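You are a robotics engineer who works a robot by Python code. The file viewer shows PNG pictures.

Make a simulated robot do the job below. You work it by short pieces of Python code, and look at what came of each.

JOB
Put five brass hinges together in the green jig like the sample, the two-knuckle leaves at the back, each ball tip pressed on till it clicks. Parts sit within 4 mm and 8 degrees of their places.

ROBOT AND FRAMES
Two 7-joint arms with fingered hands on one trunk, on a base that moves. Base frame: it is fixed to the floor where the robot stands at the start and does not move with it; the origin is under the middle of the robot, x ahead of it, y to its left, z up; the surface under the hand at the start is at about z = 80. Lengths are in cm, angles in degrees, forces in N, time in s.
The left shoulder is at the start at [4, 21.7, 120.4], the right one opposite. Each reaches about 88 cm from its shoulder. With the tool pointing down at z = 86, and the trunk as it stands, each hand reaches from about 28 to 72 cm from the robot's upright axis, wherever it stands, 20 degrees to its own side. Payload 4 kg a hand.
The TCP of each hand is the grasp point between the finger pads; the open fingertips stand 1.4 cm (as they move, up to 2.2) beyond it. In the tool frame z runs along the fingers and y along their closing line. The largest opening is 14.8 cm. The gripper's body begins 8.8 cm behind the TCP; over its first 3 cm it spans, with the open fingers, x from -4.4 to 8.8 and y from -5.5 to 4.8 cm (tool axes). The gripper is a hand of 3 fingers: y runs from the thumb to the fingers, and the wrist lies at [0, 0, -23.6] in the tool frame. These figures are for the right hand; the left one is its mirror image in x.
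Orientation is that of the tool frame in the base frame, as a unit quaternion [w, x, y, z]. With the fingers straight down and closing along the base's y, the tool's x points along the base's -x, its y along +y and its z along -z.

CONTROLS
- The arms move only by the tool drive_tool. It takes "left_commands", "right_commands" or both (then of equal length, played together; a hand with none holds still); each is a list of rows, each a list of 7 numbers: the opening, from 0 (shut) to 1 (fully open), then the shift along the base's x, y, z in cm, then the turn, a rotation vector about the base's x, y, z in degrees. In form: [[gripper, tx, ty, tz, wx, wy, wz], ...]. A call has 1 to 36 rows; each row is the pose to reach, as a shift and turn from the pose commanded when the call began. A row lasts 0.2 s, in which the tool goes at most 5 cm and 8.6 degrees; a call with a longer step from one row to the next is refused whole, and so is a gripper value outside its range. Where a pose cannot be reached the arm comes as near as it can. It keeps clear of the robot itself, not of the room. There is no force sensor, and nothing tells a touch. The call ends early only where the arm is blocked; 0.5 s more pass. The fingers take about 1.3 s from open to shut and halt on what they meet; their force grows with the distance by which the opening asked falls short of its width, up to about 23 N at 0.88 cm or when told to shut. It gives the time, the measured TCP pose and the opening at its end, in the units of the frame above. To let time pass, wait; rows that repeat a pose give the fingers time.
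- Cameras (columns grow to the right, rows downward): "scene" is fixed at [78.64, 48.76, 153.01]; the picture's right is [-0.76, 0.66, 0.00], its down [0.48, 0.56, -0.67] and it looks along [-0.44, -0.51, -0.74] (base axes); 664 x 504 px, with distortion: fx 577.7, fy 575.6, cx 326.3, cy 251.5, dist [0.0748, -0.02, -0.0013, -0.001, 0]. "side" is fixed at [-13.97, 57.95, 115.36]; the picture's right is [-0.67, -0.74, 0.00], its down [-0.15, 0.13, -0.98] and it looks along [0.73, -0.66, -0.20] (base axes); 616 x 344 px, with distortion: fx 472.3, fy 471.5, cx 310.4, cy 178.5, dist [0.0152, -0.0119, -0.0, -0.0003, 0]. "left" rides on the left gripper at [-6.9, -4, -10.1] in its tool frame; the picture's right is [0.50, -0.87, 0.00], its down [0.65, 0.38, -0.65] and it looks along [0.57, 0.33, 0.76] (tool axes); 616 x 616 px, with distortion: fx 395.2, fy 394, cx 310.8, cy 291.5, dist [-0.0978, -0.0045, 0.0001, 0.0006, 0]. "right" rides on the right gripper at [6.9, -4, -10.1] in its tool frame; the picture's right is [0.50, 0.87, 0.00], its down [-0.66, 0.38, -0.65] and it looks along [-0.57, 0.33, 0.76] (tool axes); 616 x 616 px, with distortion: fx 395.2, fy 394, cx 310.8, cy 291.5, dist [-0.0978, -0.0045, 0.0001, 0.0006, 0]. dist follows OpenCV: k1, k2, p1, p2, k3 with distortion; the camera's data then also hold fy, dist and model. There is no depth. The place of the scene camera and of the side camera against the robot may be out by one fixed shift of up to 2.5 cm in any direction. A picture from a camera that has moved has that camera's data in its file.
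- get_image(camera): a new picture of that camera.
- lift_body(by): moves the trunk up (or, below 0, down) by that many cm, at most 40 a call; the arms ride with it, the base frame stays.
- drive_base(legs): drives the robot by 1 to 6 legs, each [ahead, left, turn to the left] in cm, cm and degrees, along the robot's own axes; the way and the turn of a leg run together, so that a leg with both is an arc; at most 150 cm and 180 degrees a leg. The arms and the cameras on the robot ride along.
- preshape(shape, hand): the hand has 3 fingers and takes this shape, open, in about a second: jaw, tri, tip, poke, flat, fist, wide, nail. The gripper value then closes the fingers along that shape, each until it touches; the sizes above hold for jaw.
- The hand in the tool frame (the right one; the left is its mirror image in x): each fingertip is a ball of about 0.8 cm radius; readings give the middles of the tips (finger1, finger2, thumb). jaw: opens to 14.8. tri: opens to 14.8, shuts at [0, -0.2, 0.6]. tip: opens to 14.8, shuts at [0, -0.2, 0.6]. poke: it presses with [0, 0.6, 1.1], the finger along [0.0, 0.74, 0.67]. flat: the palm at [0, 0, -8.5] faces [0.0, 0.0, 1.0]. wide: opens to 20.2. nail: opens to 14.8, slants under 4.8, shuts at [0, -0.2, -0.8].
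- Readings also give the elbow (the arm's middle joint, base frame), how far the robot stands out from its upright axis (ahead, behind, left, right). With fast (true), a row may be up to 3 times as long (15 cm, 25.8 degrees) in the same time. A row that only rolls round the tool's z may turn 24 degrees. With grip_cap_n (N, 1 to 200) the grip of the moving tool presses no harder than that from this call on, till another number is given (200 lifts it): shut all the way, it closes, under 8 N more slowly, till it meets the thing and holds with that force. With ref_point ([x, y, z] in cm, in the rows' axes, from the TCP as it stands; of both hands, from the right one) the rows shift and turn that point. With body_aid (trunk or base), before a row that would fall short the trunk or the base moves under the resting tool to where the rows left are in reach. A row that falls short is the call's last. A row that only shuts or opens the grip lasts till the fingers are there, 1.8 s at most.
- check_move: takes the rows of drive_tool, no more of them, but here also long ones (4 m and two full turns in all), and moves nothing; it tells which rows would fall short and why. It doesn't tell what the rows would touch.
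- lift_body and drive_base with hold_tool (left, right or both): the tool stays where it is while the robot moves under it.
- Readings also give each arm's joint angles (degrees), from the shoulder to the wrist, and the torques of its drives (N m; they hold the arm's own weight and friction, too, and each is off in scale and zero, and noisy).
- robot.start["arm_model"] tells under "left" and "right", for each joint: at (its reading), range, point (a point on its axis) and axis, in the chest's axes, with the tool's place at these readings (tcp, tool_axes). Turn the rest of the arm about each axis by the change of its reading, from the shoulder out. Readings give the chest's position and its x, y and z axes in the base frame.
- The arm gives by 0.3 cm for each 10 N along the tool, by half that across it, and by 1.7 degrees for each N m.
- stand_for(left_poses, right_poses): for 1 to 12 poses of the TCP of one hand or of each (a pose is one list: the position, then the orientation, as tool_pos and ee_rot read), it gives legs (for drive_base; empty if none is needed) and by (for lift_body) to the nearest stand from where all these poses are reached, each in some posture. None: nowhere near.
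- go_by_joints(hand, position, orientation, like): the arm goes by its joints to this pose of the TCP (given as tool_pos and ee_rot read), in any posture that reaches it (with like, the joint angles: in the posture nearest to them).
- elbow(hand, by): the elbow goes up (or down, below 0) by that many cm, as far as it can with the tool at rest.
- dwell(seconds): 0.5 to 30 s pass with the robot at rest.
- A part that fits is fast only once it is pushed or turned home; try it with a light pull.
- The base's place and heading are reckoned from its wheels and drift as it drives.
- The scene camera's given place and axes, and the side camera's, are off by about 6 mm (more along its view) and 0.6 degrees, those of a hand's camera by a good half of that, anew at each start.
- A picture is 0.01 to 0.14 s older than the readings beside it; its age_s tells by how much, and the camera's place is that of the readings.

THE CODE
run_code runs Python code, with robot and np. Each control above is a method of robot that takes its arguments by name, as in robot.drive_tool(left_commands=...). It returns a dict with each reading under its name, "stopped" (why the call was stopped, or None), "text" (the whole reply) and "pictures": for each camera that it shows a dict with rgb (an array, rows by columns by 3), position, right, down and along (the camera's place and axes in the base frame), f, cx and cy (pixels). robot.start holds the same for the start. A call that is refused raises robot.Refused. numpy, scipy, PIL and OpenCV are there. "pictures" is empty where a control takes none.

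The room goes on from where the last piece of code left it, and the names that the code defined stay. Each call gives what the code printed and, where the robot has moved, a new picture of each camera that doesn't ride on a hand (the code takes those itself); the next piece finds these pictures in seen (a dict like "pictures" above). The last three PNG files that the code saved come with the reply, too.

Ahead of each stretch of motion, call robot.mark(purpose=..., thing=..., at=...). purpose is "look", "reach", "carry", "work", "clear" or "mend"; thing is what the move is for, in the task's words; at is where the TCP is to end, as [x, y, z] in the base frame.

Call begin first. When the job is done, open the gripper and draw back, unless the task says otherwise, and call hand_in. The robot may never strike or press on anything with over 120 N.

Request:
begin()

```text
The code runs in /workdir/runs/start0.
time: 0.0
left_tool_pos: [52.05, 30.28, 106.53]
left_ee_rot: [0.0, 0.0, 1.0, 0.0]
left_grip_width: 14.79
left_shape: jaw
left_fingertips: [[-7.14, 4.14, 0.63], [7.04, 4.08, 0.58], [0.04, -8.25, 0.6]]
left_joint angles: [110.3, 48.2, -103.1, 92.3, -113.1, 111.7, -83.7]
left_joint torques: [15.27, -2.94, 6.37, -1.2, 0.23, -0.07, -0.02]
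left_elbow: [29.14, 47.04, 128.97]
right_tool_pos: [44.48, -8.27, 106.53]
right_ee_rot: [-0.001, 0.0, 1.0, -0.001]
right_grip_width: 14.79
right_shape: jaw
right_fingertips: [[7.09, 4.11, 0.57], [-7.15, 4.14, 0.62], [0.02, -8.26, 0.59]]
right_joint angles: [98.7, 26.4, -82.7, 108.0, -120.9, 121.3, 131.3]
right_joint torques: [18.35, 1.31, 10.23, -1.12, -0.17, 0.1, -0.09]
right_elbow: [37.57, -35.12, 125.95]
trunk travel left (down, up): [-37.5, 13.1]
robot x, y, heading: [-0.0, 0.02, -0.1]
stands out: [61.5, 27.6, 54.4, 41.4]
chest position: [0.47, 0.22, 120.43]
chest axes: [[1.0, 0.0, -0.0047], [0.0, 1.0, -0.0009], [0.0047, 0.0009, 1.0]]
at 0 s; pictures: scene, side
```

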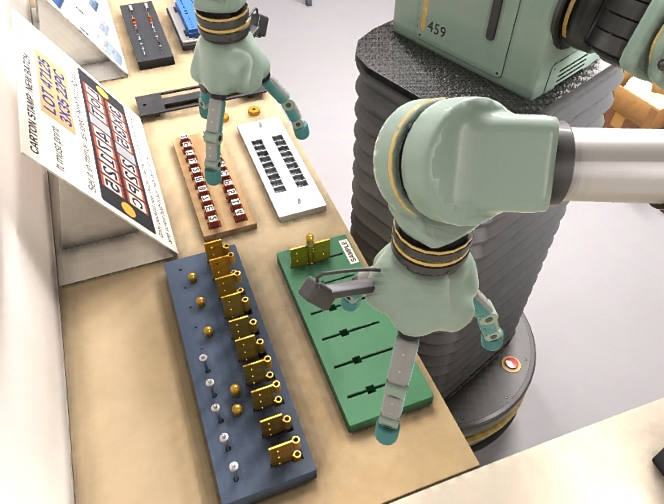

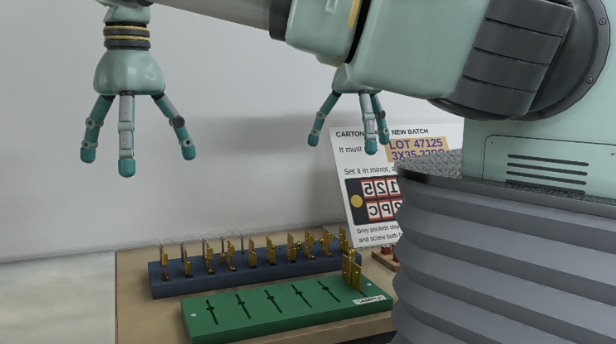

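```python
import cv2, json
from PIL import Image
print(robot.start.keys())
print(json.dumps(robot.start["arm_model"], default=str)[:3000])
P={}
for c in ["scene","side","left","right"]:
    r=robot.get_image(camera=c)
    P[c]=r["pictures"][c]
    print(c,{k:(v if k!='rgb' else v.shape) for k,v in P[c].items()})
Image.fromarray(P['left']['rgb']).resize((1232,1232),Image.LANCZOS).save('l.png')
Image.fromarray(P['right']['rgb']).save('r.png')
Image.fromarray(P['scene']['rgb'][210:504,150:450]).resize((1200,1176),Image.LANCZOS).save('s.png')
```

```text
dict_keys(['stopped', 'text', 'time', 'left_tool_pos', 'left_ee_rot', 'left_grip_width', 'left_shape', 'left_fingertips', 'left_joint angles', 'left_joint torques', 'left_elbow', 'right_tool_pos', 'right_ee_rot', 'right_grip_width', 'right_shape', 'right_fingertips', 'right_joint angles', 'right_joint torques', 'right_elbow', 'trunk travel left (down, up)', 'robot x, y, heading', 'stands out', 'chest position', 'chest axes', 'pictures', 'arm_model'])
{"left": {"at": [110.31, 48.21, -103.08, 92.32, -113.12, 111.74, -83.66], "range": [[-66.0, 170.0], [-23.0, 147.0], [-147.0, 147.0], [2.0, 144.0], [-164.0, 164.0], [-164.0, 164.0], [-172.0, 172.0]], "point": [[3.43, 14.54, 0.11], [3.43, 21.55, 0.12], [10.27, 29.72, 2.69], [28.5, 46.83, 8.82], [36.98, 42.95, 9.83], [50.84, 30.13, 10.46], [50.89, 30.14, 4.96]], "axis": [[0.0, -1.0, -0.0009], [-0.3515, -0.0008, 0.9362], [-0.6238, -0.7454, -0.2349], [0.1844, 0.1517, -0.9711], [-0.7336, 0.6788, -0.0333], [0.0913, 0.8601, 0.5018], [-0.0087, -0.001, 1.0]], "slides": [false, false, false, false, false, false, false], "tcp": [51.05, 30.16, -13.11], "tool_axes": [[-1.0, 0.0, -0.0087], [0.0, 1.0, 0.001], [0.0087, 0.001, -1.0]]}, "right": {"at": [98.67, 26.41, -82.68, 108.03, -120.88, 121.33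, 131.35], "range": [[-66.0, 170.0], [-23.0, 147.0], [-147.0, 147.0], [2.0, 144.0], [-164.0, 164.0], [-164.0, 164.0], [-172.0, 172.0]], "point": [[3.43, -14.74, 0.09], [3.43, -21.76, 0.08], [13.12, -26.63, 1.6], [36.99, -35.34, 5.74], [40.99, -27.05, 7.59], [43.29, -8.5, 10.28], [43.33, -8.49, 4.78]], "axis": [[0.0, -1.0, -0.0009], [0.1555, 0.0008, -0.9878], [0.8848, -0.4449, 0.1389], [-0.2102, -0.1149, 0.9709], [0.1217, 0.9823, 0.1426], [-0.5667, 0.6525, -0.5031], [0.0076, 0.002, -1.0]], "slides": [false, false, false, false, false, false, false], "tcp": [43.47, -8.45, -13.29], "tool_axes": [[-1.0, 0.0025, -0.0076], [0.0025, 1.0, 0.0021], [0.0076, 0.002, -1.0]]}}
scene {'position': array([ 78.64,  48.76, 153.01]), 'right': array([-0.7554,  0.6552,  0.    ]), 'down': array([ 0.4846,  0.5587, -0.6731]), 'along': array([-0.441 , -0.5085, -0.7395]), 'f': 577.7, 'cx': 326.3, 'cy': 251.5, 'fy': 575.6, 'dist': array([ 0.0748, -0.02  , -0.0013, -0.001 ,  0.    ]), 'model': 'radial', 'age_s': 0.1, 'rgb': (504, 664, 3)}
side {'position': array([-13.97,  57.95, 115.36]), 'right': array([-0.6714, -0.7411,  0.    ]), 'down': array([-0.1461,  0.1324, -0.9804]), 'along': array([ 0.7265, -0.6582, -0.1972]), 'f': 472.3, 'cx': 310.4, 'cy': 178.5, 'fy': 471.5, 'dist': array([ 0.0152, -0.0119, -0.    , -0.0003,  0.    ]), 'model': 'radial', 'age_s': 0.108, 'rgb': (344, 616, 3)}
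left {'position': array([ 59.03,  26.39, 116.56]), 'right': array([-0.4991, -0.8665,  0.0026]), 'down': array([-0.6551,  0.3792,  0.6535]), 'along': array([-0.5673,  0.3245, -0.7569]), 'f': 395.2, 'cx': 310.8, 'cy': 291.5, 'fy': 394.0, 'dist': array([-0.0978, -0.0045,  0.0001,  0.0006,  0.    ]), 'model': 'radial', 'age_s': 0.119, 'rgb': (616, 616, 3)}
right {'position': array([ 37.54, -12.17, 116.83]), 'right': array([-0.4989,  0.8666, -0.    ]), 'down': array([0.6568, 0.3781, 0.6525]), 'along': array([ 0.5655,  0.3255, -0.7578]), 'f': 395.2, 'cx': 310.8, 'cy': 291.5, 'fy': 394.0, 'dist': array([-0.0978, -0.0045,  0.0001,  0.0006,  0.    ]), 'model': 'radial', 'age_s': 0.099, 'rgb': (616, 616, 3)}
at 0 s; pictures: l.png, r.png, s.png
```

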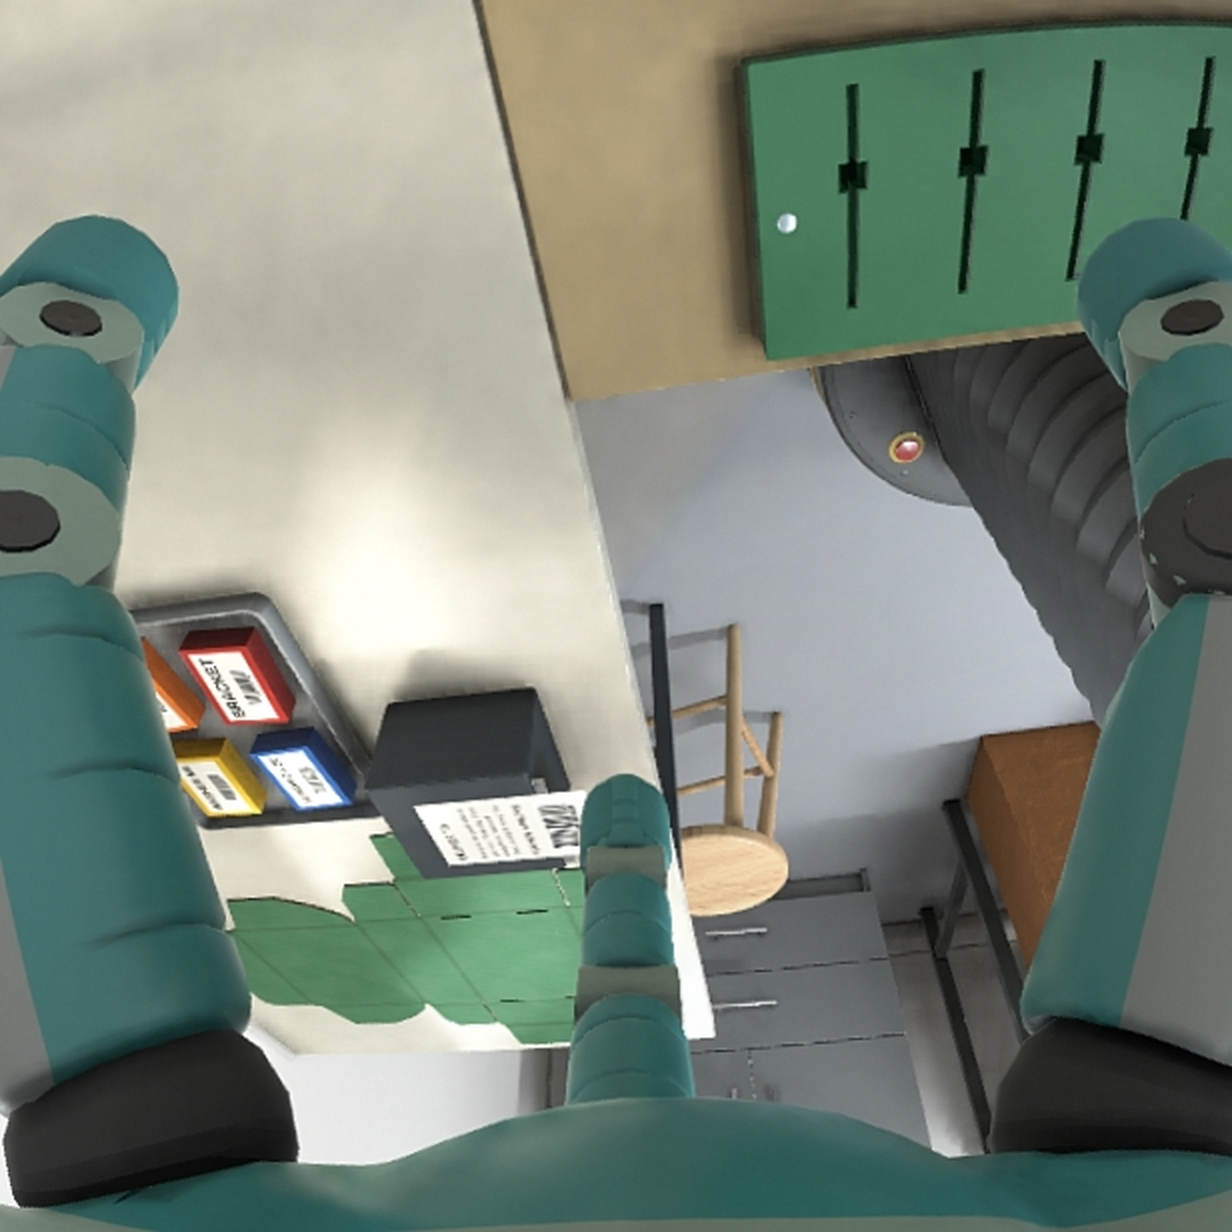

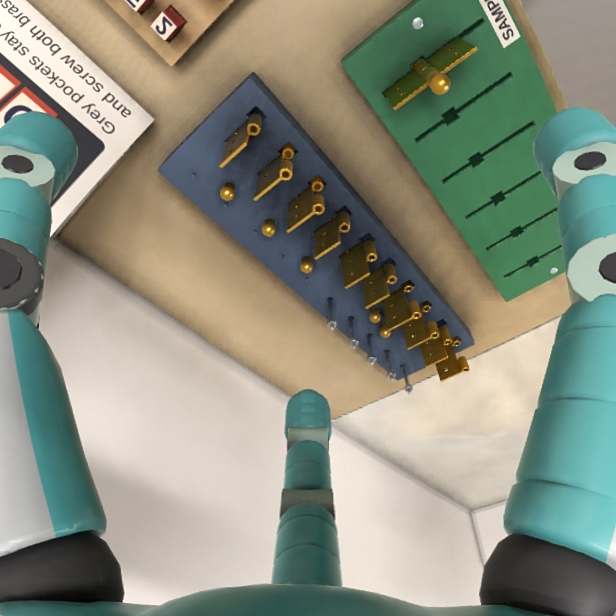

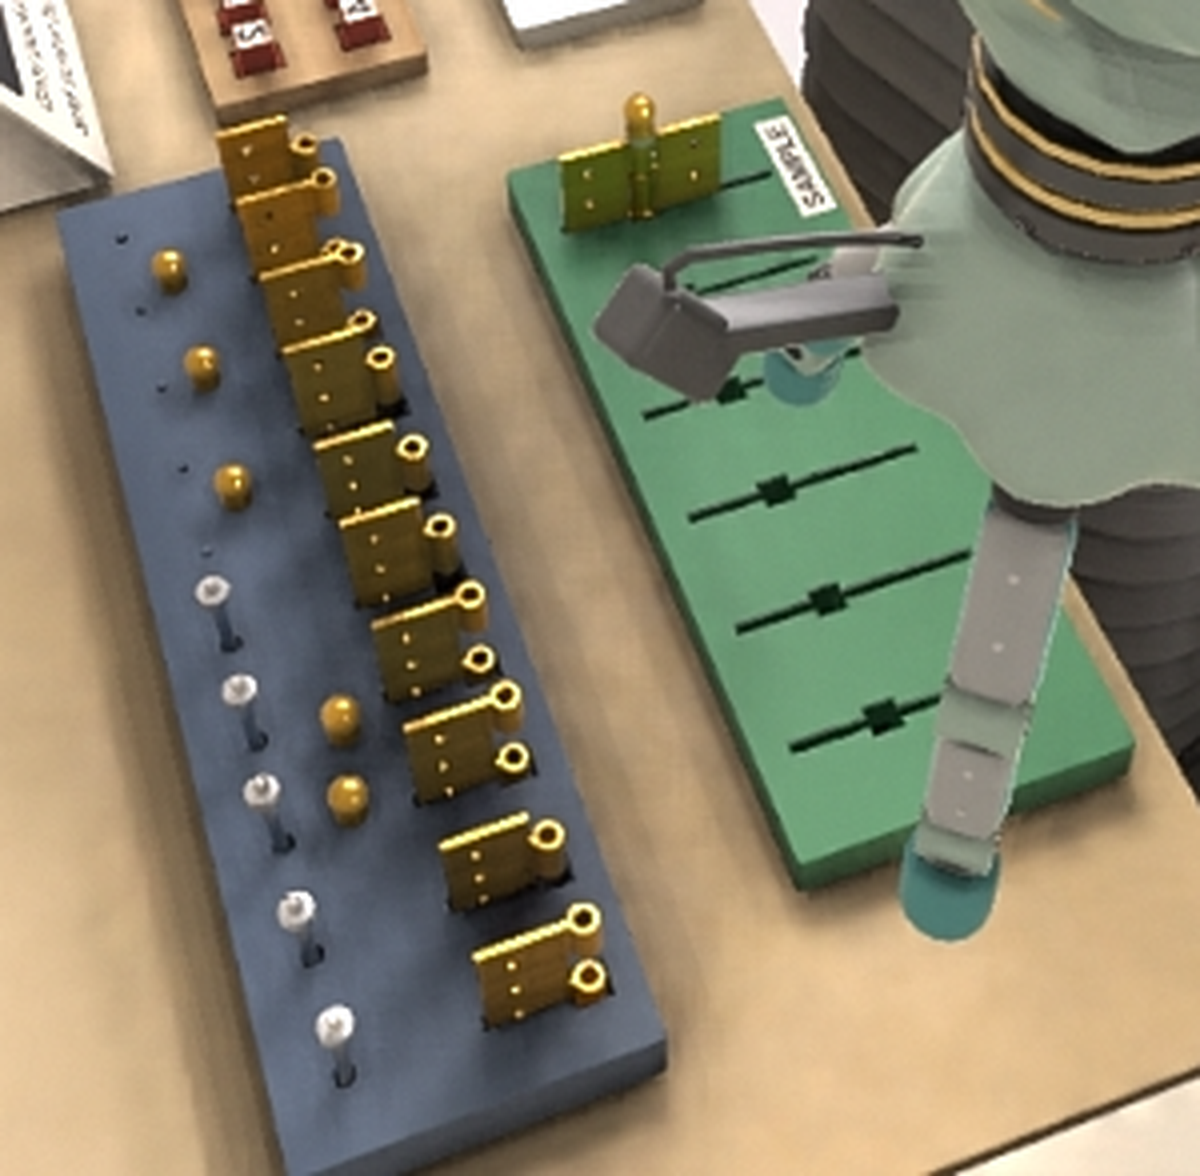

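```python
from scipy.spatial.transform import Rotation as Rot
from scipy.optimize import least_squares
def grab(c,n=6):
    ims=[]
    for i in range(n):
        p=robot.get_image(camera=c)["pictures"][c]
        ims.append(p['rgb'].astype(np.float32))
    p=dict(p); p['rgb']=np.mean(ims,0).round().astype(np.uint8); p['name']=c
    return p
def Kd(p):
    return np.array([[p['f'],0,p['cx']],[0,p['fy'],p['cy']],[0,0,1]]),np.array(p['dist'],float)
def Rc(p): return np.array([p['right'],p['down'],p['along']])
def proj(p,X):
    X=np.atleast_2d(np.array(X,float)); c=(X-p['position'])@Rc(p).T
    x=c[:,0]/c[:,2]; y=c[:,1]/c[:,2]; k1,k2,p1,p2,k3=p['dist']; r2=x*x+y*y
    d=1+k1*r2+k2*r2*r2+k3*r2**3
    xd=x*d+2*p1*x*y+p2*(r2+2*x*x); yd=y*d+p1*(r2+2*y*y)+2*p2*x*y
    return np.c_[p['f']*xd+p['cx'],p['fy']*yd+p['cy']]
def ray(p,uv):
    K,d=Kd(p); uv=np.array(uv,float).reshape(-1,1,2)
    n=cv2.undistortPointsIter(uv,K,d,None,None,(cv2.TERM_CRITERIA_COUNT|cv2.TERM_CRITERIA_EPS,50,1e-9)).reshape(-1,2)
    v=np.c_[n,np.ones(len(n))]@Rc(p); return v/np.linalg.norm(v,axis=1)[:,None]
def onz(p,uv,z):
    v=ray(p,uv); t=(z-p['position'][2])/v[:,2]; return p['position']+v*t[:,None]
def tri(obs):
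    A=np.zeros((3,3));b=np.zeros(3)
    for p,uv in obs:
        v=ray(p,uv)[0]; M=np.eye(3)-np.outer(v,v); A+=M; b+=M@p['position']
    X=np.linalg.solve(A,b); return X,[np.round(proj(p,X)[0]-uv,1) for p,uv in obs]
def crop(p,x0,y0,x1,y1,s,name,pts=None,step=10,gamma=1.0):
    im=p['rgb'][y0:y1,x0:x1]
    if gamma!=1: im=(255*(im/255.)**gamma).astype(np.uint8)
    im=cv2.resize(im,None,fx=s,fy=s,interpolation=cv2.INTER_CUBIC).copy()
    for x in range((x0+step-1)//step*step,x1,step):
        u=int((x-x0+.5)*s); cv2.line(im,(u,0),(u,8),(255,0,0),1)
        if x%(2*step)==0: cv2.putText(im,str(x),(u-12,20),0,0.4,(255,0,0),1)
    for y in range((y0+step-1)//step*step,y1,step):
        v=int((y-y0+.5)*s); cv2.line(im,(0,v),(8,v),(255,0,0),1)
        if y%(2*step)==0: cv2.putText(im,str(y),(10,v+4),0,0.4,(255,0,0),1)
    if pts is not None:
        for u,v in pts:
            cv2.drawMarker(im,(int(round((u-x0+.5)*s-.5)),int(round((v-y0+.5)*s-.5))),(255,0,255),cv2.MARKER_CROSS,7,1)
    if name: Image.fromarray(im).save(name)
    return im
P0={c:grab(c,8) for c in ["scene","side","left","right"]}
crop(P0['side'],140,215,400,335,6,'a.png')
crop(P0['right'],150,60,480,400,4,'b.png')
crop(P0['right'],340,0,580,310,4,'c.png')
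print(robot.get_image(camera='side')['text'])
```

```text
taken
at 0 s; pictures: a.png, b.png, c.png
```

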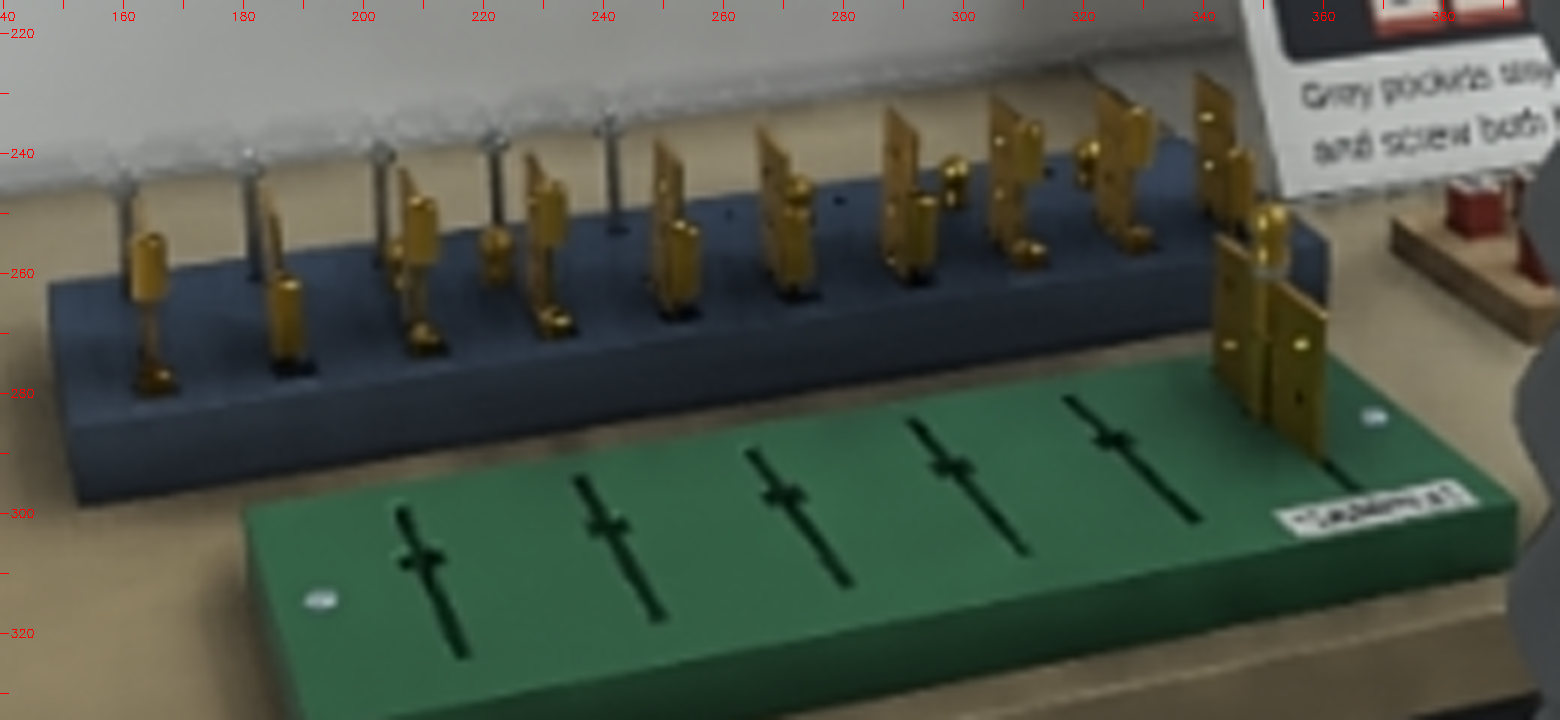

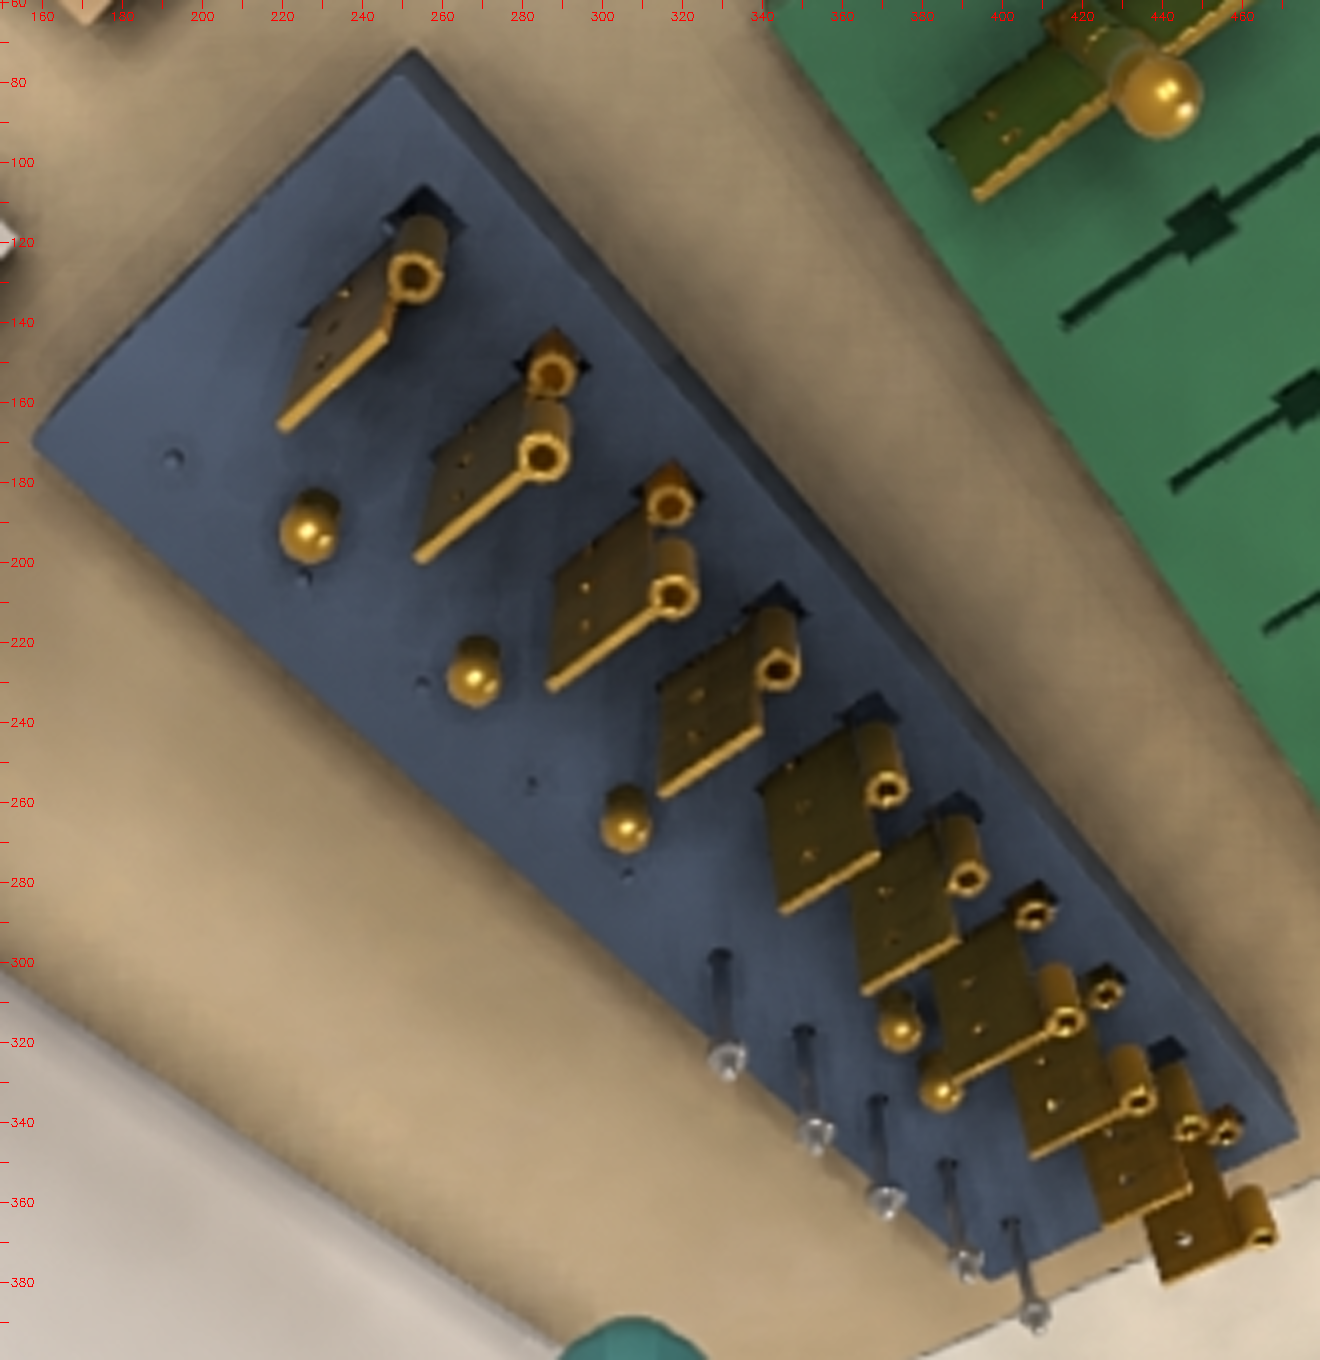

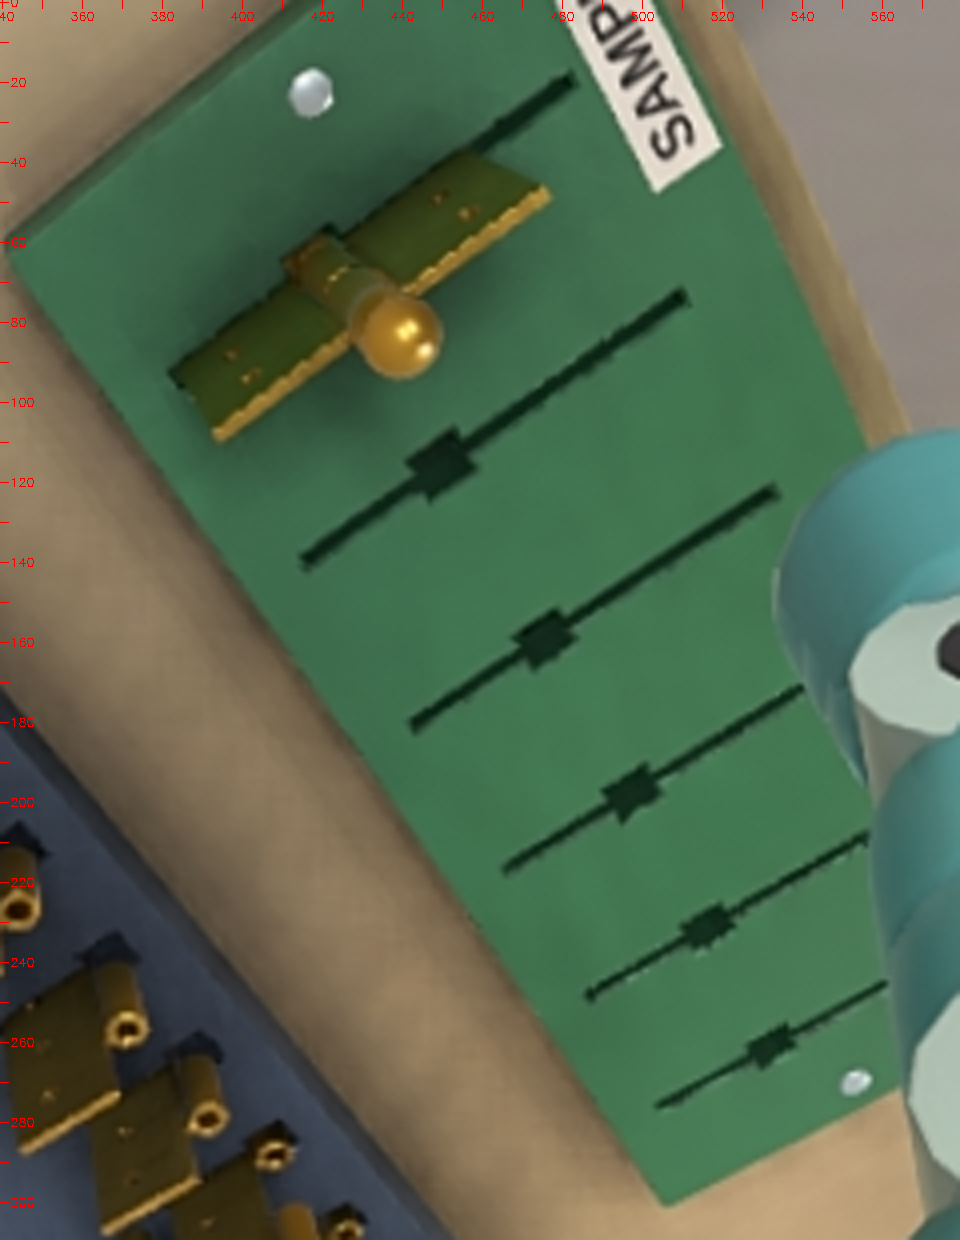

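```python
crop(P0['scene'],160,225,330,504,5,'a.png')
crop(P0['scene'],270,220,440,440,6,'b.png')
crop(P0['left'],360,0,616,190,5,'c.png')
```

```text
at 0 s; pictures: a.png, b.png, c.png
```

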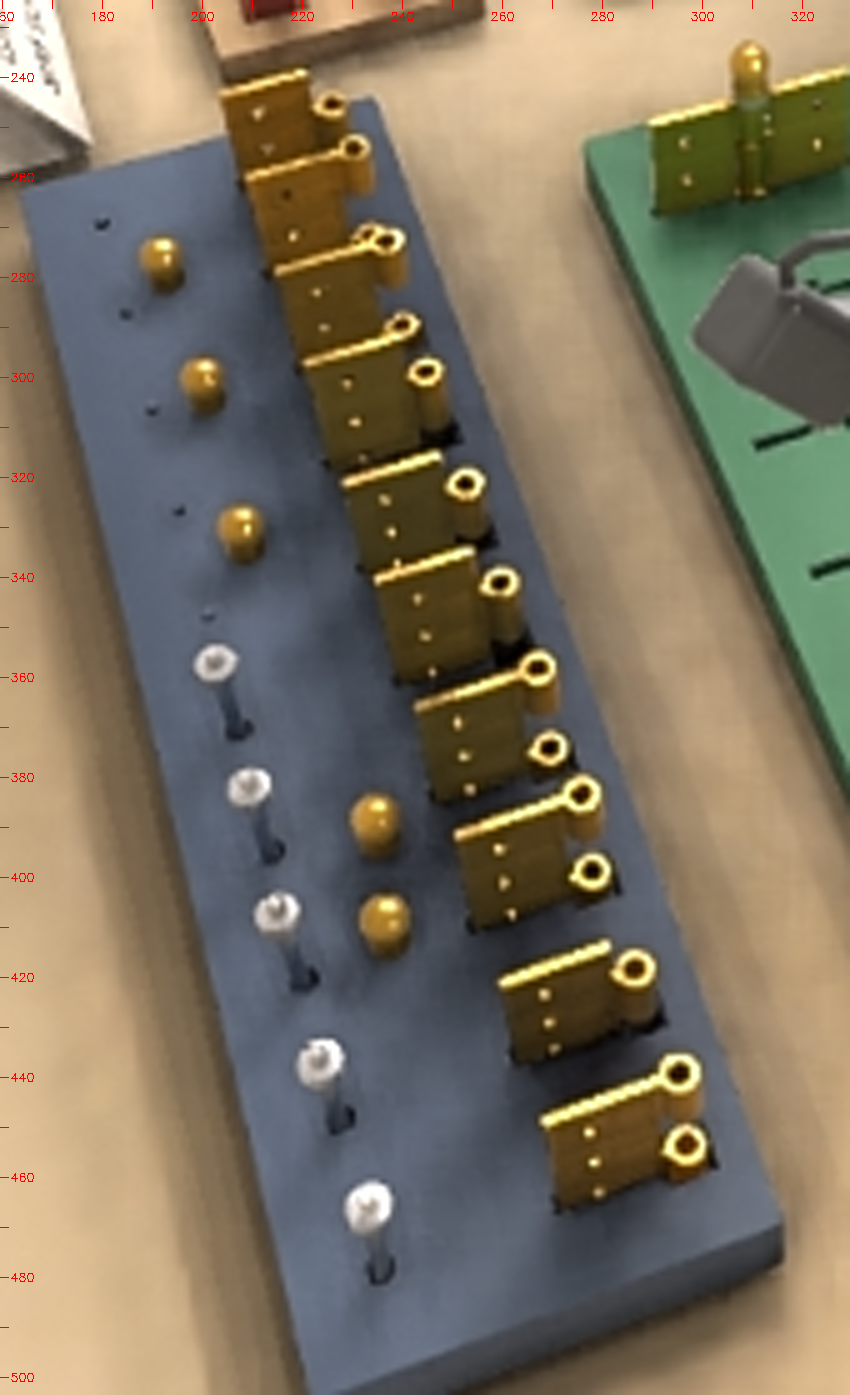

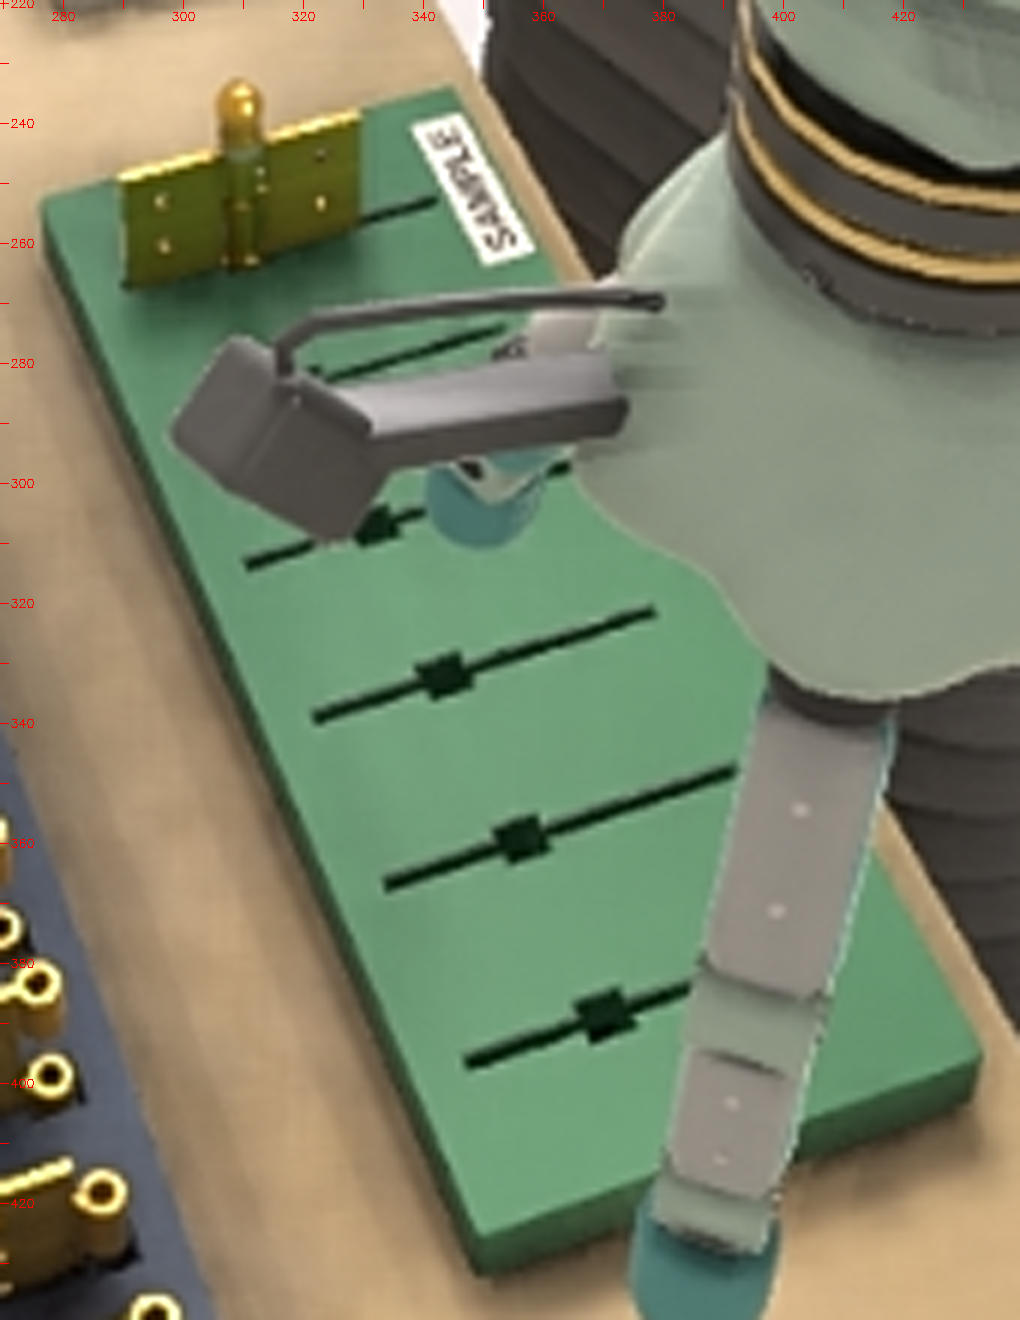

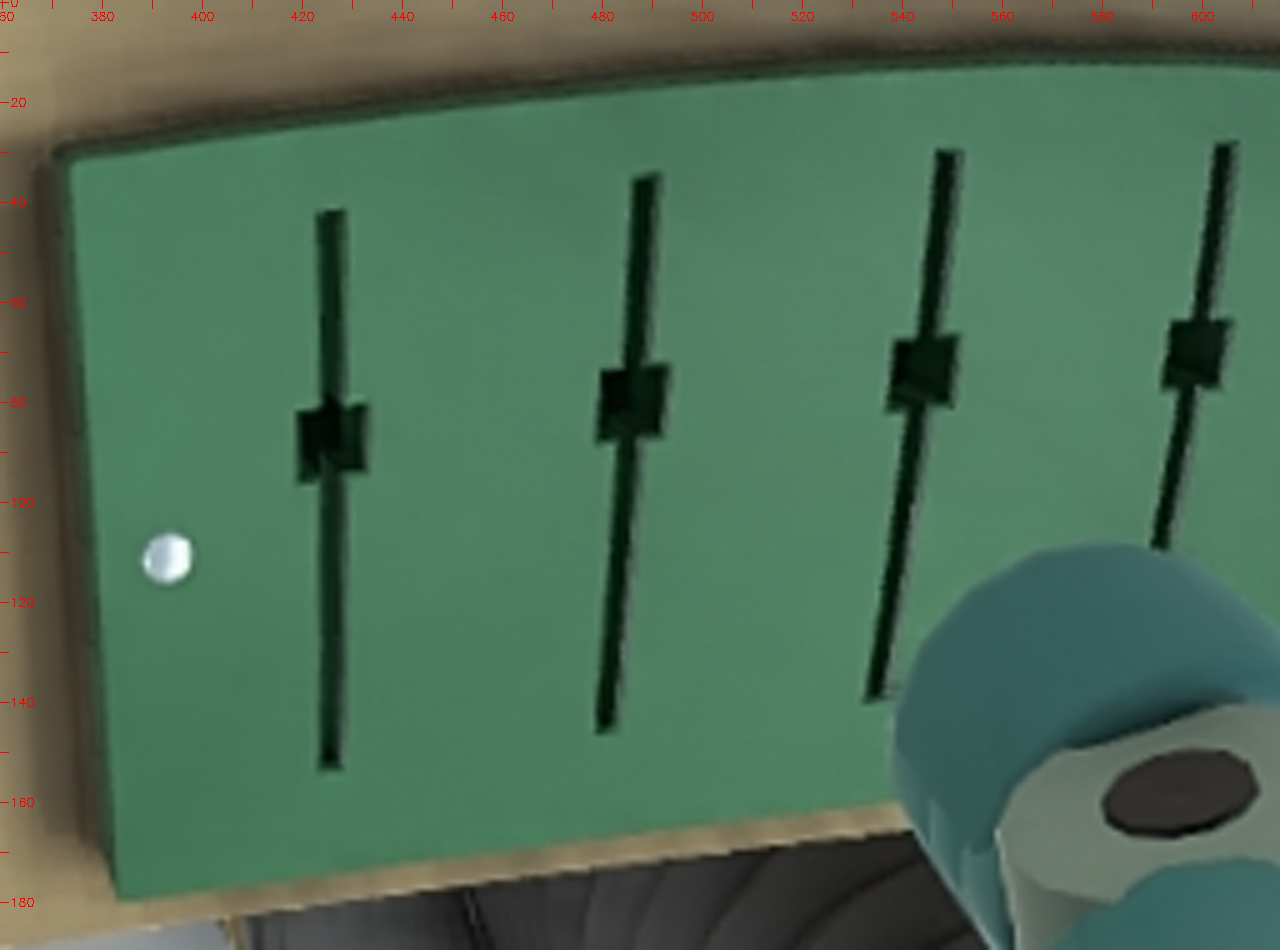

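```python
def cv(x0,y0,s,d): return {k:np.array([x0+(u+.5)/s-.5,y0+(v+.5)/s-.5]) for k,(u,v) in d.items()}
O={'right':{},'scene':{},'left':{},'side':{}}
O['right'].update(cv(340,0,4,dict(J0F=(575,78),J1B=(303,565),J1C=(441,464),J1F=(686,295),J2B=(411,727),J2C=(544,638),J2F=(776,490),J3B=(504,871),J3C=(631,793),J4B=(586,997),J4C=(707,926),J5B=(657,1106),J5C=(771,1046),SR=(311,92),SL=(855,1082),JBL=(667,1206),JBR=(6,256),Sball=(398,334),SB=(216,437),SF=(549,192))))
O['scene'].update(cv(270,220,6,dict(J0F=(437,201),J1F=(505,327),J2B=(246,566),J3B=(314,718),J3C=(444,675),J3F=(655,611),J4B=(385,885),J4C=(521,839),J5B=(465,1063),J5C=(604,1015),JBL=(481,1238),JFL=(982,1053),JBR=(42,203),JFR=(452,87),Sball=(239,102),SB=(119,178),SF=(360,112))))
O['left'].update(cv(360,0,5,dict(J5B=(331,211),J5C=(332,442),J5F=(330,770),J4B=(647,175),J4C=(632,403),J4F=(605,732),J3B=(949,150),J3C=(923,372),J3F=(875,700),J2B=(1226,143),J2C=(1197,354),SL=(167,558),JBL=(70,163),JFL=(119,900))))
O['side'].update(cv(140,215,6,dict(J5B=(401,507),J5C=(421,559),J5F=(463,658),J4B=(579,476),J4C=(606,525),J4F=(660,621),J3B=(751,450),J3C=(783,495),J3F=(849,587),J2B=(912,419),J2C=(952,466),J2F=(1026,554),J1B=(1068,396),J1C=(1112,440),J1F=(1197,522),SL=(321,599),SR=(1374,416),JBL=(243,510),JFR=(1517,502),RBL=(49,286),RFL=(75,424),RFR=(1329,242),Sball=(1269,219),SF=(1326,314),SB=(1217,234),
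  K9=(149,236),K8=(286,281),K7=(420,199),K6=(550,184),K5=(683,224),K3=(922,196),K2=(1029,123),K0=(1240,150),P4=(124,185),P3=(253,169),P2=(381,152),P1=(496,141),P0=(611,126))))
O['right'].update(cv(150,60,4,dict(K0=(414,277),E0=(282,430),K1=(543,456),W1=(551,375),E1=(418,560),K2=(673,595),W2=(669,504),E2=(550,689),K3=(777,669),E3=(662,795),K4=(886,789),E4=(783,912),K5=(968,878),E5=(865,992),K6=(1066,1020),W6=(1034,913),K7=(1138,1100),W7=(1105,992),E7=(1031,1156),K8=(1189,1127),E8=(1104,1225),K9=(1262,1237),W9=(1226,1131),E9=(1163,1282),
 B0=(309,533),B1=(474,679),B2=(626,827),B3=(899,1029),B4=(941,1091),P0=(728,1060),P1=(815,1135),P2=(886,1201),P3=(966,1265),P4=(1035,1315),H0=(720,957),H1=(804,1031),H2=(878,1101),H3=(947,1165),H4=(1010,1223),h0=(174,459),h1=(304,578),h2=(422,684),h3=(531,785),h4=(627,875),RBR=(33,441),RFR=(404,74),RFL=(1298,1135),RBL=(990,1280))))
O['scene'].update(cv(160,225,5,dict(K0=(331,104),E0=(222,96),K1=(353,148),W1=(368,234),E1=(248,179),K2=(387,240),W2=(402,324),E2=(276,272),K3=(425,371),E3=(303,366),K4=(465,483),E4=(343,484),K5=(500,582),E5=(375,581),K6=(537,668),W6=(549,747),E6=(416,708),K7=(581,794),W7=(591,871),E7=(455,835),K8=(634,968),E8=(500,983),K9=(679,1073),W9=(686,1144),E9=(542,1122),
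 B0=(161,258),B1=(202,379),B2=(241,527),B3=(375,817),B4=(385,917),P0=(215,663),P1=(249,787),P2=(277,912),P3=(320,1063),P4=(369,1206),H0=(238,729),H1=(271,851),H2=(305,978),H3=(341,1120),H4=(381,1271),h0=(102,224),h1=(126,314),h2=(152,410),h3=(179,511),h4=(208,616),RBR=(20,193),RFR=(372,97),RFL=(783,1222))))
cams=list(O); names=sorted({k for c in O for k in O[c] if sum(k in O[d] for d in O)>=2})
def adj(p,d):
    q=dict(p); R=Rot.from_rotvec(np.radians(d[3:6])); q['position']=p['position']+d[:3]
    for k in('right','down','along'): q[k]=R.apply(p[k])
    return q
X0=np.array([tri([(P0[c],O[c][k]) for c in cams if k in O[c]])[0] for k in names])
jig=[i for i,k in enumerate(names) if k[0]=='J']; rack=[i for i,k in enumerate(names) if k[0] in 'HhR']
def res(x):
    r=[]; X=x[29:].reshape(-1,3); sh=x[24:27]
    for i,c in enumerate(cams):
        d=x[6*i:6*i+6].copy(); fixed=c in('scene','side')
        r+=list(d[:3]/(0.5 if fixed else .25))+list(d[3:]/(0.5 if fixed else .3))
        if fixed: d[:3]+=sh
        q=adj(P0[c],d); ks=[k for k in O[c] if k in names]
        r+=list(((proj(q,X[[names.index(k) for k in ks]])-np.array([O[c][k] for k in ks]))/0.4).ravel())
    r+=list(sh/1.5)+list((X[jig,2]-x[27])/0.02)+list((X[rack,2]-x[28])/0.03)
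    return np.array(r)
s=least_squares(res,np.r_[np.zeros(27),82,82,X0.ravel()],loss='soft_l1')
np.set_printoptions(precision=2,suppress=True,linewidth=160)
print(s.x[:24].reshape(4,6),s.x[24:29],np.sqrt(np.mean(s.fun**2)))
W=dict(zip(names,s.x[29:].reshape(-1,3)))
for k in names: print(k,W[k])
CA={c:s.x[6*i:6*i+6]+(np.r_[s.x[24:27],0,0,0] if c in('scene','side') else 0) for i,c in enumerate(cams)}
```

```text
[[ 0.13 -0.04 -0.29  0.25 -0.14 -0.23]
 [-0.11 -0.12  0.22  0.14 -0.56 -0.02]
 [-0.1   0.06  0.2  -0.18  0.17  0.23]
 [ 0.02  0.05 -0.07 -0.19  0.1  -0.33]] [-0.88 -0.65  1.97 82.2  82.78] 0.4776242440732188
B0 [ 55.69 -10.59  83.9 ]
B1 [57.35 -5.62 83.92]
B2 [59.46 -0.23 83.91]
B3 [61.94 10.23 83.97]
B4 [63.43 12.85 84.02]
E0 [ 51.84 -12.07  87.6 ]
E1 [53.14 -8.59 87.57]
E2 [54.55 -4.83 87.6 ]
E3 [55.87 -1.31 87.54]
E4 [57.41  2.96 87.58]
E5 [58.61  6.21 87.59]
E7 [61.5  13.93 87.6 ]
E8 [62.98 17.92 87.51]
E9 [64.29 21.44 87.51]
H0 [62.99  4.81 82.79]
H1 [64.35  8.6  82.77]
H2 [65.75 12.31 82.79]
H3 [67.2  16.13 82.78]
H4 [68.61 19.92 82.77]
J0F [33.28  0.42 82.2 ]
J1B [43.7  1.9 82.2]
J1C [40.42  3.08 82.2 ]
J1F [35.02  5.11 82.21]
J2B [45.46  6.57 82.21]
J2C [42.16  7.77 82.2 ]
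J2F [36.81  9.82 82.2 ]
J3B [47.2  11.25 82.2 ]
J3C [43.93 12.48 82.21]
J3F [38.54 14.49 82.2 ]
J4B [48.93 15.95 82.21]
J4C [45.65 17.18 82.21]
J4F [40.3  19.19 82.21]
J5B [50.66 20.63 82.2 ]
J5C [47.39 21.88 82.21]
J5F [42.01 23.89 82.21]
JBL [53.22 23.95 82.2 ]
JBR [41.71 -7.06 82.2 ]
JFL [41.52 28.26 82.21]
JFR [30.02 -2.54 82.2 ]
K0 [ 48.6  -11.01  85.77]
K1 [49.9  -7.43 87.58]
K2 [51.3  -3.68 87.6 ]
K3 [52.66 -0.12 85.68]
K4 [54.18  3.99 85.69]
K5 [55.44  7.42 85.71]
K6 [56.92 11.36 87.57]
K7 [58.33 15.12 87.55]
K8 [59.79 19.02 85.65]
K9 [61.12 22.62 87.52]
P0 [63.13  4.99 86.71]
P1 [64.51  8.75 86.68]
P2 [65.94 12.24 86.69]
P3 [67.33 16.28 86.66]
P4 [68.44 19.99 86.64]
RBL [71.52 21.35 82.77]
RBR [ 57.22 -17.    82.77]
RFL [60.41 25.52 82.77]
RFR [ 46.06 -12.8   82.77]
SB [41.85 -2.81 86.69]
SF [35.45 -0.41 86.68]
SL [46.96 25.04 82.32]
SR [36.26 -3.73 82.29]
Sball [38.65 -1.7  88.29]
W1 [49.94 -7.45 83.37]
W2 [51.3  -3.71 83.39]
W6 [56.89 11.31 83.3 ]
W7 [58.29 15.09 83.26]
W9 [61.08 22.62 83.26]
h0 [ 56.05 -13.98  82.79]
h1 [ 57.45 -10.2   82.79]
h2 [58.82 -6.47 82.78]
h3 [60.24 -2.68 82.78]
h4 [61.63  1.01 82.78]
at 0 s; pictures: none, as the robot has not moved
```

```python
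import time
def linefit(ks):
    A=np.array([W[k][:2] for k in ks]); c=A.mean(0); v=np.linalg.svd(A-c)[2][0]; v*=np.sign(v[1]); return c,v,np.degrees(np.arctan2(-v[0],v[1])),(A-c)@v
print(linefit(['J%dC'%i for i in range(1,6)])); print(linefit(['K%d'%i for i in range(10)])); print(linefit(['H%d'%i for i in range(5)]+['h%d'%i for i in range(5)]))
def q2R(q): return Rot.from_quat([q[1],q[2],q[3],q[0]])
def R2q(R): x,y,z,w=R.as_quat(); return [w,x,y,z]
R0=q2R([0,0,1,0])
def Ry(yaw): return Rot.from_euler('z',yaw,degrees=True)*R0
CMD={'left':dict(p=np.array(robot.start['left_tool_pos'],float),yaw=0.,g=1.),'right':dict(p=np.array(robot.start['right_tool_pos'],float),yaw=0.,g=1.)}
def chk(hand,pts):
    c=CMD[hand]; rows=[[0.2,*(np.array(p[:3])-c['p']),0,0,p[3]-c['yaw']] for p in pts]
    r=robot.check_move(**{hand+'_commands':rows}); print(r['text'])
chk('left',[(58,26,100,80),(63,22,92,160),(63,22,87,160),(49,21,86,160),(52,-8,92,160),(50.5,-11.7,87,160),(45,0,95,70),(37,4,86,-20),(44,23,86,-20),(55,10,95,70),(68.5,20,87,160)])
# the sign next to the rack
for nm,ob in dict(signBL=[('scene',(178,258)),('right',(155,120))],signTL=[('scene',(22,155)),('side',(330,128))]).items():
    print(nm,tri([(adj(P0[c],CA[c]),np.array(uv,float)) for c,uv in ob]))
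print(onz(adj(P0['scene'],CA['scene']),[(60,287),(75,500)],80))
```

```text
(array([43.91, 12.47]), array([0.35, 0.94]), np.float64(-20.34473764322832), array([-10.02,  -5.02,   0.01,   5.01,  10.02]))
(array([54.82,  5.73]), array([0.35, 0.94]), np.float64(-20.448824623332438), array([-17.86, -14.05, -10.05,  -6.23,  -1.86,   1.8 ,   6.01,  10.02,  14.18,  18.03]))
(array([62.31,  2.95]), array([0.35, 0.94]), np.float64(-20.29785630728715), array([  1.98,   6.01,   9.98,  14.06,  18.11, -18.05, -14.01, -10.04,  -5.99,  -2.05]))
left hand would fall short: row 5, 6, 7, 8, 9, 11 (row 5: the arm would meet the other arm; short by 8.1 cm and 0.0 degrees; the last pose is in reach with the trunk moved by -5.0 cm; with body_aid the robot looks for a place from which the rows are in reach)
left fingertips at the last pose, as now bent (base frame): [[60.3, 18.5, 86.7], [73.6, 13.7, 86.7], [71.2, 27.7, 86.7]]
signBL (array([ 54.09, -19.02,  79.93]), [array([-0.6, -0.2]), array([ 1.1, -0.4])])
signTL (array([ 67.82, -24.73, 106.4 ]), [array([-0.4, -2.5]), array([-0.8,  1.1])])
[[ 71.76 -25.93  80.  ]
 [ 84.55   7.73  80.  ]]
at 0 s; pictures: scene, side
```

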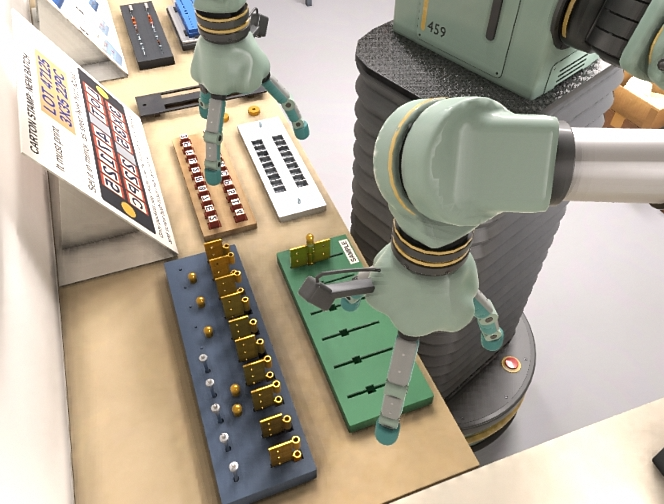

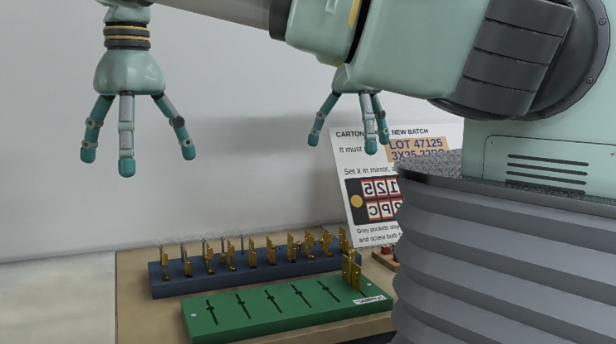

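```python
def chk2(pts,rp):
    c=CMD['left']; d=CMD['right']
    rows=[[0.2,*(np.array(p[:3])-c['p']),0,0,p[3]-c['yaw']] for p in pts]
    rr=[[1,*(np.array(rp[:3])-d['p']),0,0,rp[3]-d['yaw']] for p in pts]
    r=robot.check_move(left_commands=rows,right_commands=rr); print(r['text']); return r
rp=(34,-36,108,25)
r=chk2([(58,26,100,80),(63,22,92,160),(63,22,87,160),(49,21,86,160),(52,-8,92,160),(50.5,-11.7,87,160),(45,0,95,70),(37,4,86,-20),(44,23,86,-20),(55,10,95,70),(68.5,20,87,160)],rp)
r=chk2([(58,26,100,80),(63,22,92,160),(68.5,20,86,160),(68.5,20,94,160),(63,5,86,160),(55.7,-10.6,84,160),(63.4,12.9,84,160),(40.4,3,96,160),(40.4,3,86,160)],rp)
ps=[[*p[:3],*R2q(Ry(p[3]))] for p in [(68.5,20,86,160),(63.4,12.9,84,160),(55.7,-10.6,84,160),(50.5,-11.7,87,160),(37,4,86,-20),(44,23,86,-20),(40.4,3,96,160),(37,4,94,-20)]]
print(robot.stand_for(left_poses=ps)['text'])
```

```text
left hand would fall short: row 11 (row 11: the arm is stretched; short by 0.6 cm and 3.0 degrees; the last pose is in reach with the trunk moved by -5.0 cm; with body_aid the robot looks for a place from which the rows are in reach)
left fingertips at the last pose, as now bent (base frame): [[60.3, 18.5, 86.7], [73.6, 13.7, 86.7], [71.2, 27.7, 86.7]]
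right fingertips at the last pose, as now bent (base frame): [[25.7, -35.4, 107.6], [38.6, -29.4, 107.6], [37.3, -43.5, 107.6]]
left hand would fall short: row 3 (row 3: the arm is stretched; short by 0.9 cm and 0.0 degrees; another posture of the arm reaches the last pose; with body_aid the robot looks for a place from which the rows are in reach)
left fingertips at the last pose, as now bent (base frame): [[32.2, 1.5, 85.7], [45.5, -3.3, 85.7], [43.1, 10.7, 85.7]]
right fingertips at the last pose, as now bent (base frame): [[25.7, -35.4, 107.6], [38.6, -29.4, 107.6], [37.3, -43.5, 107.6]]
legs: [[15.0, 0.0, 0.0], [0.0, 0.0, -15.0]]
by: -30.0
at 0 s; pictures: scene, side
```

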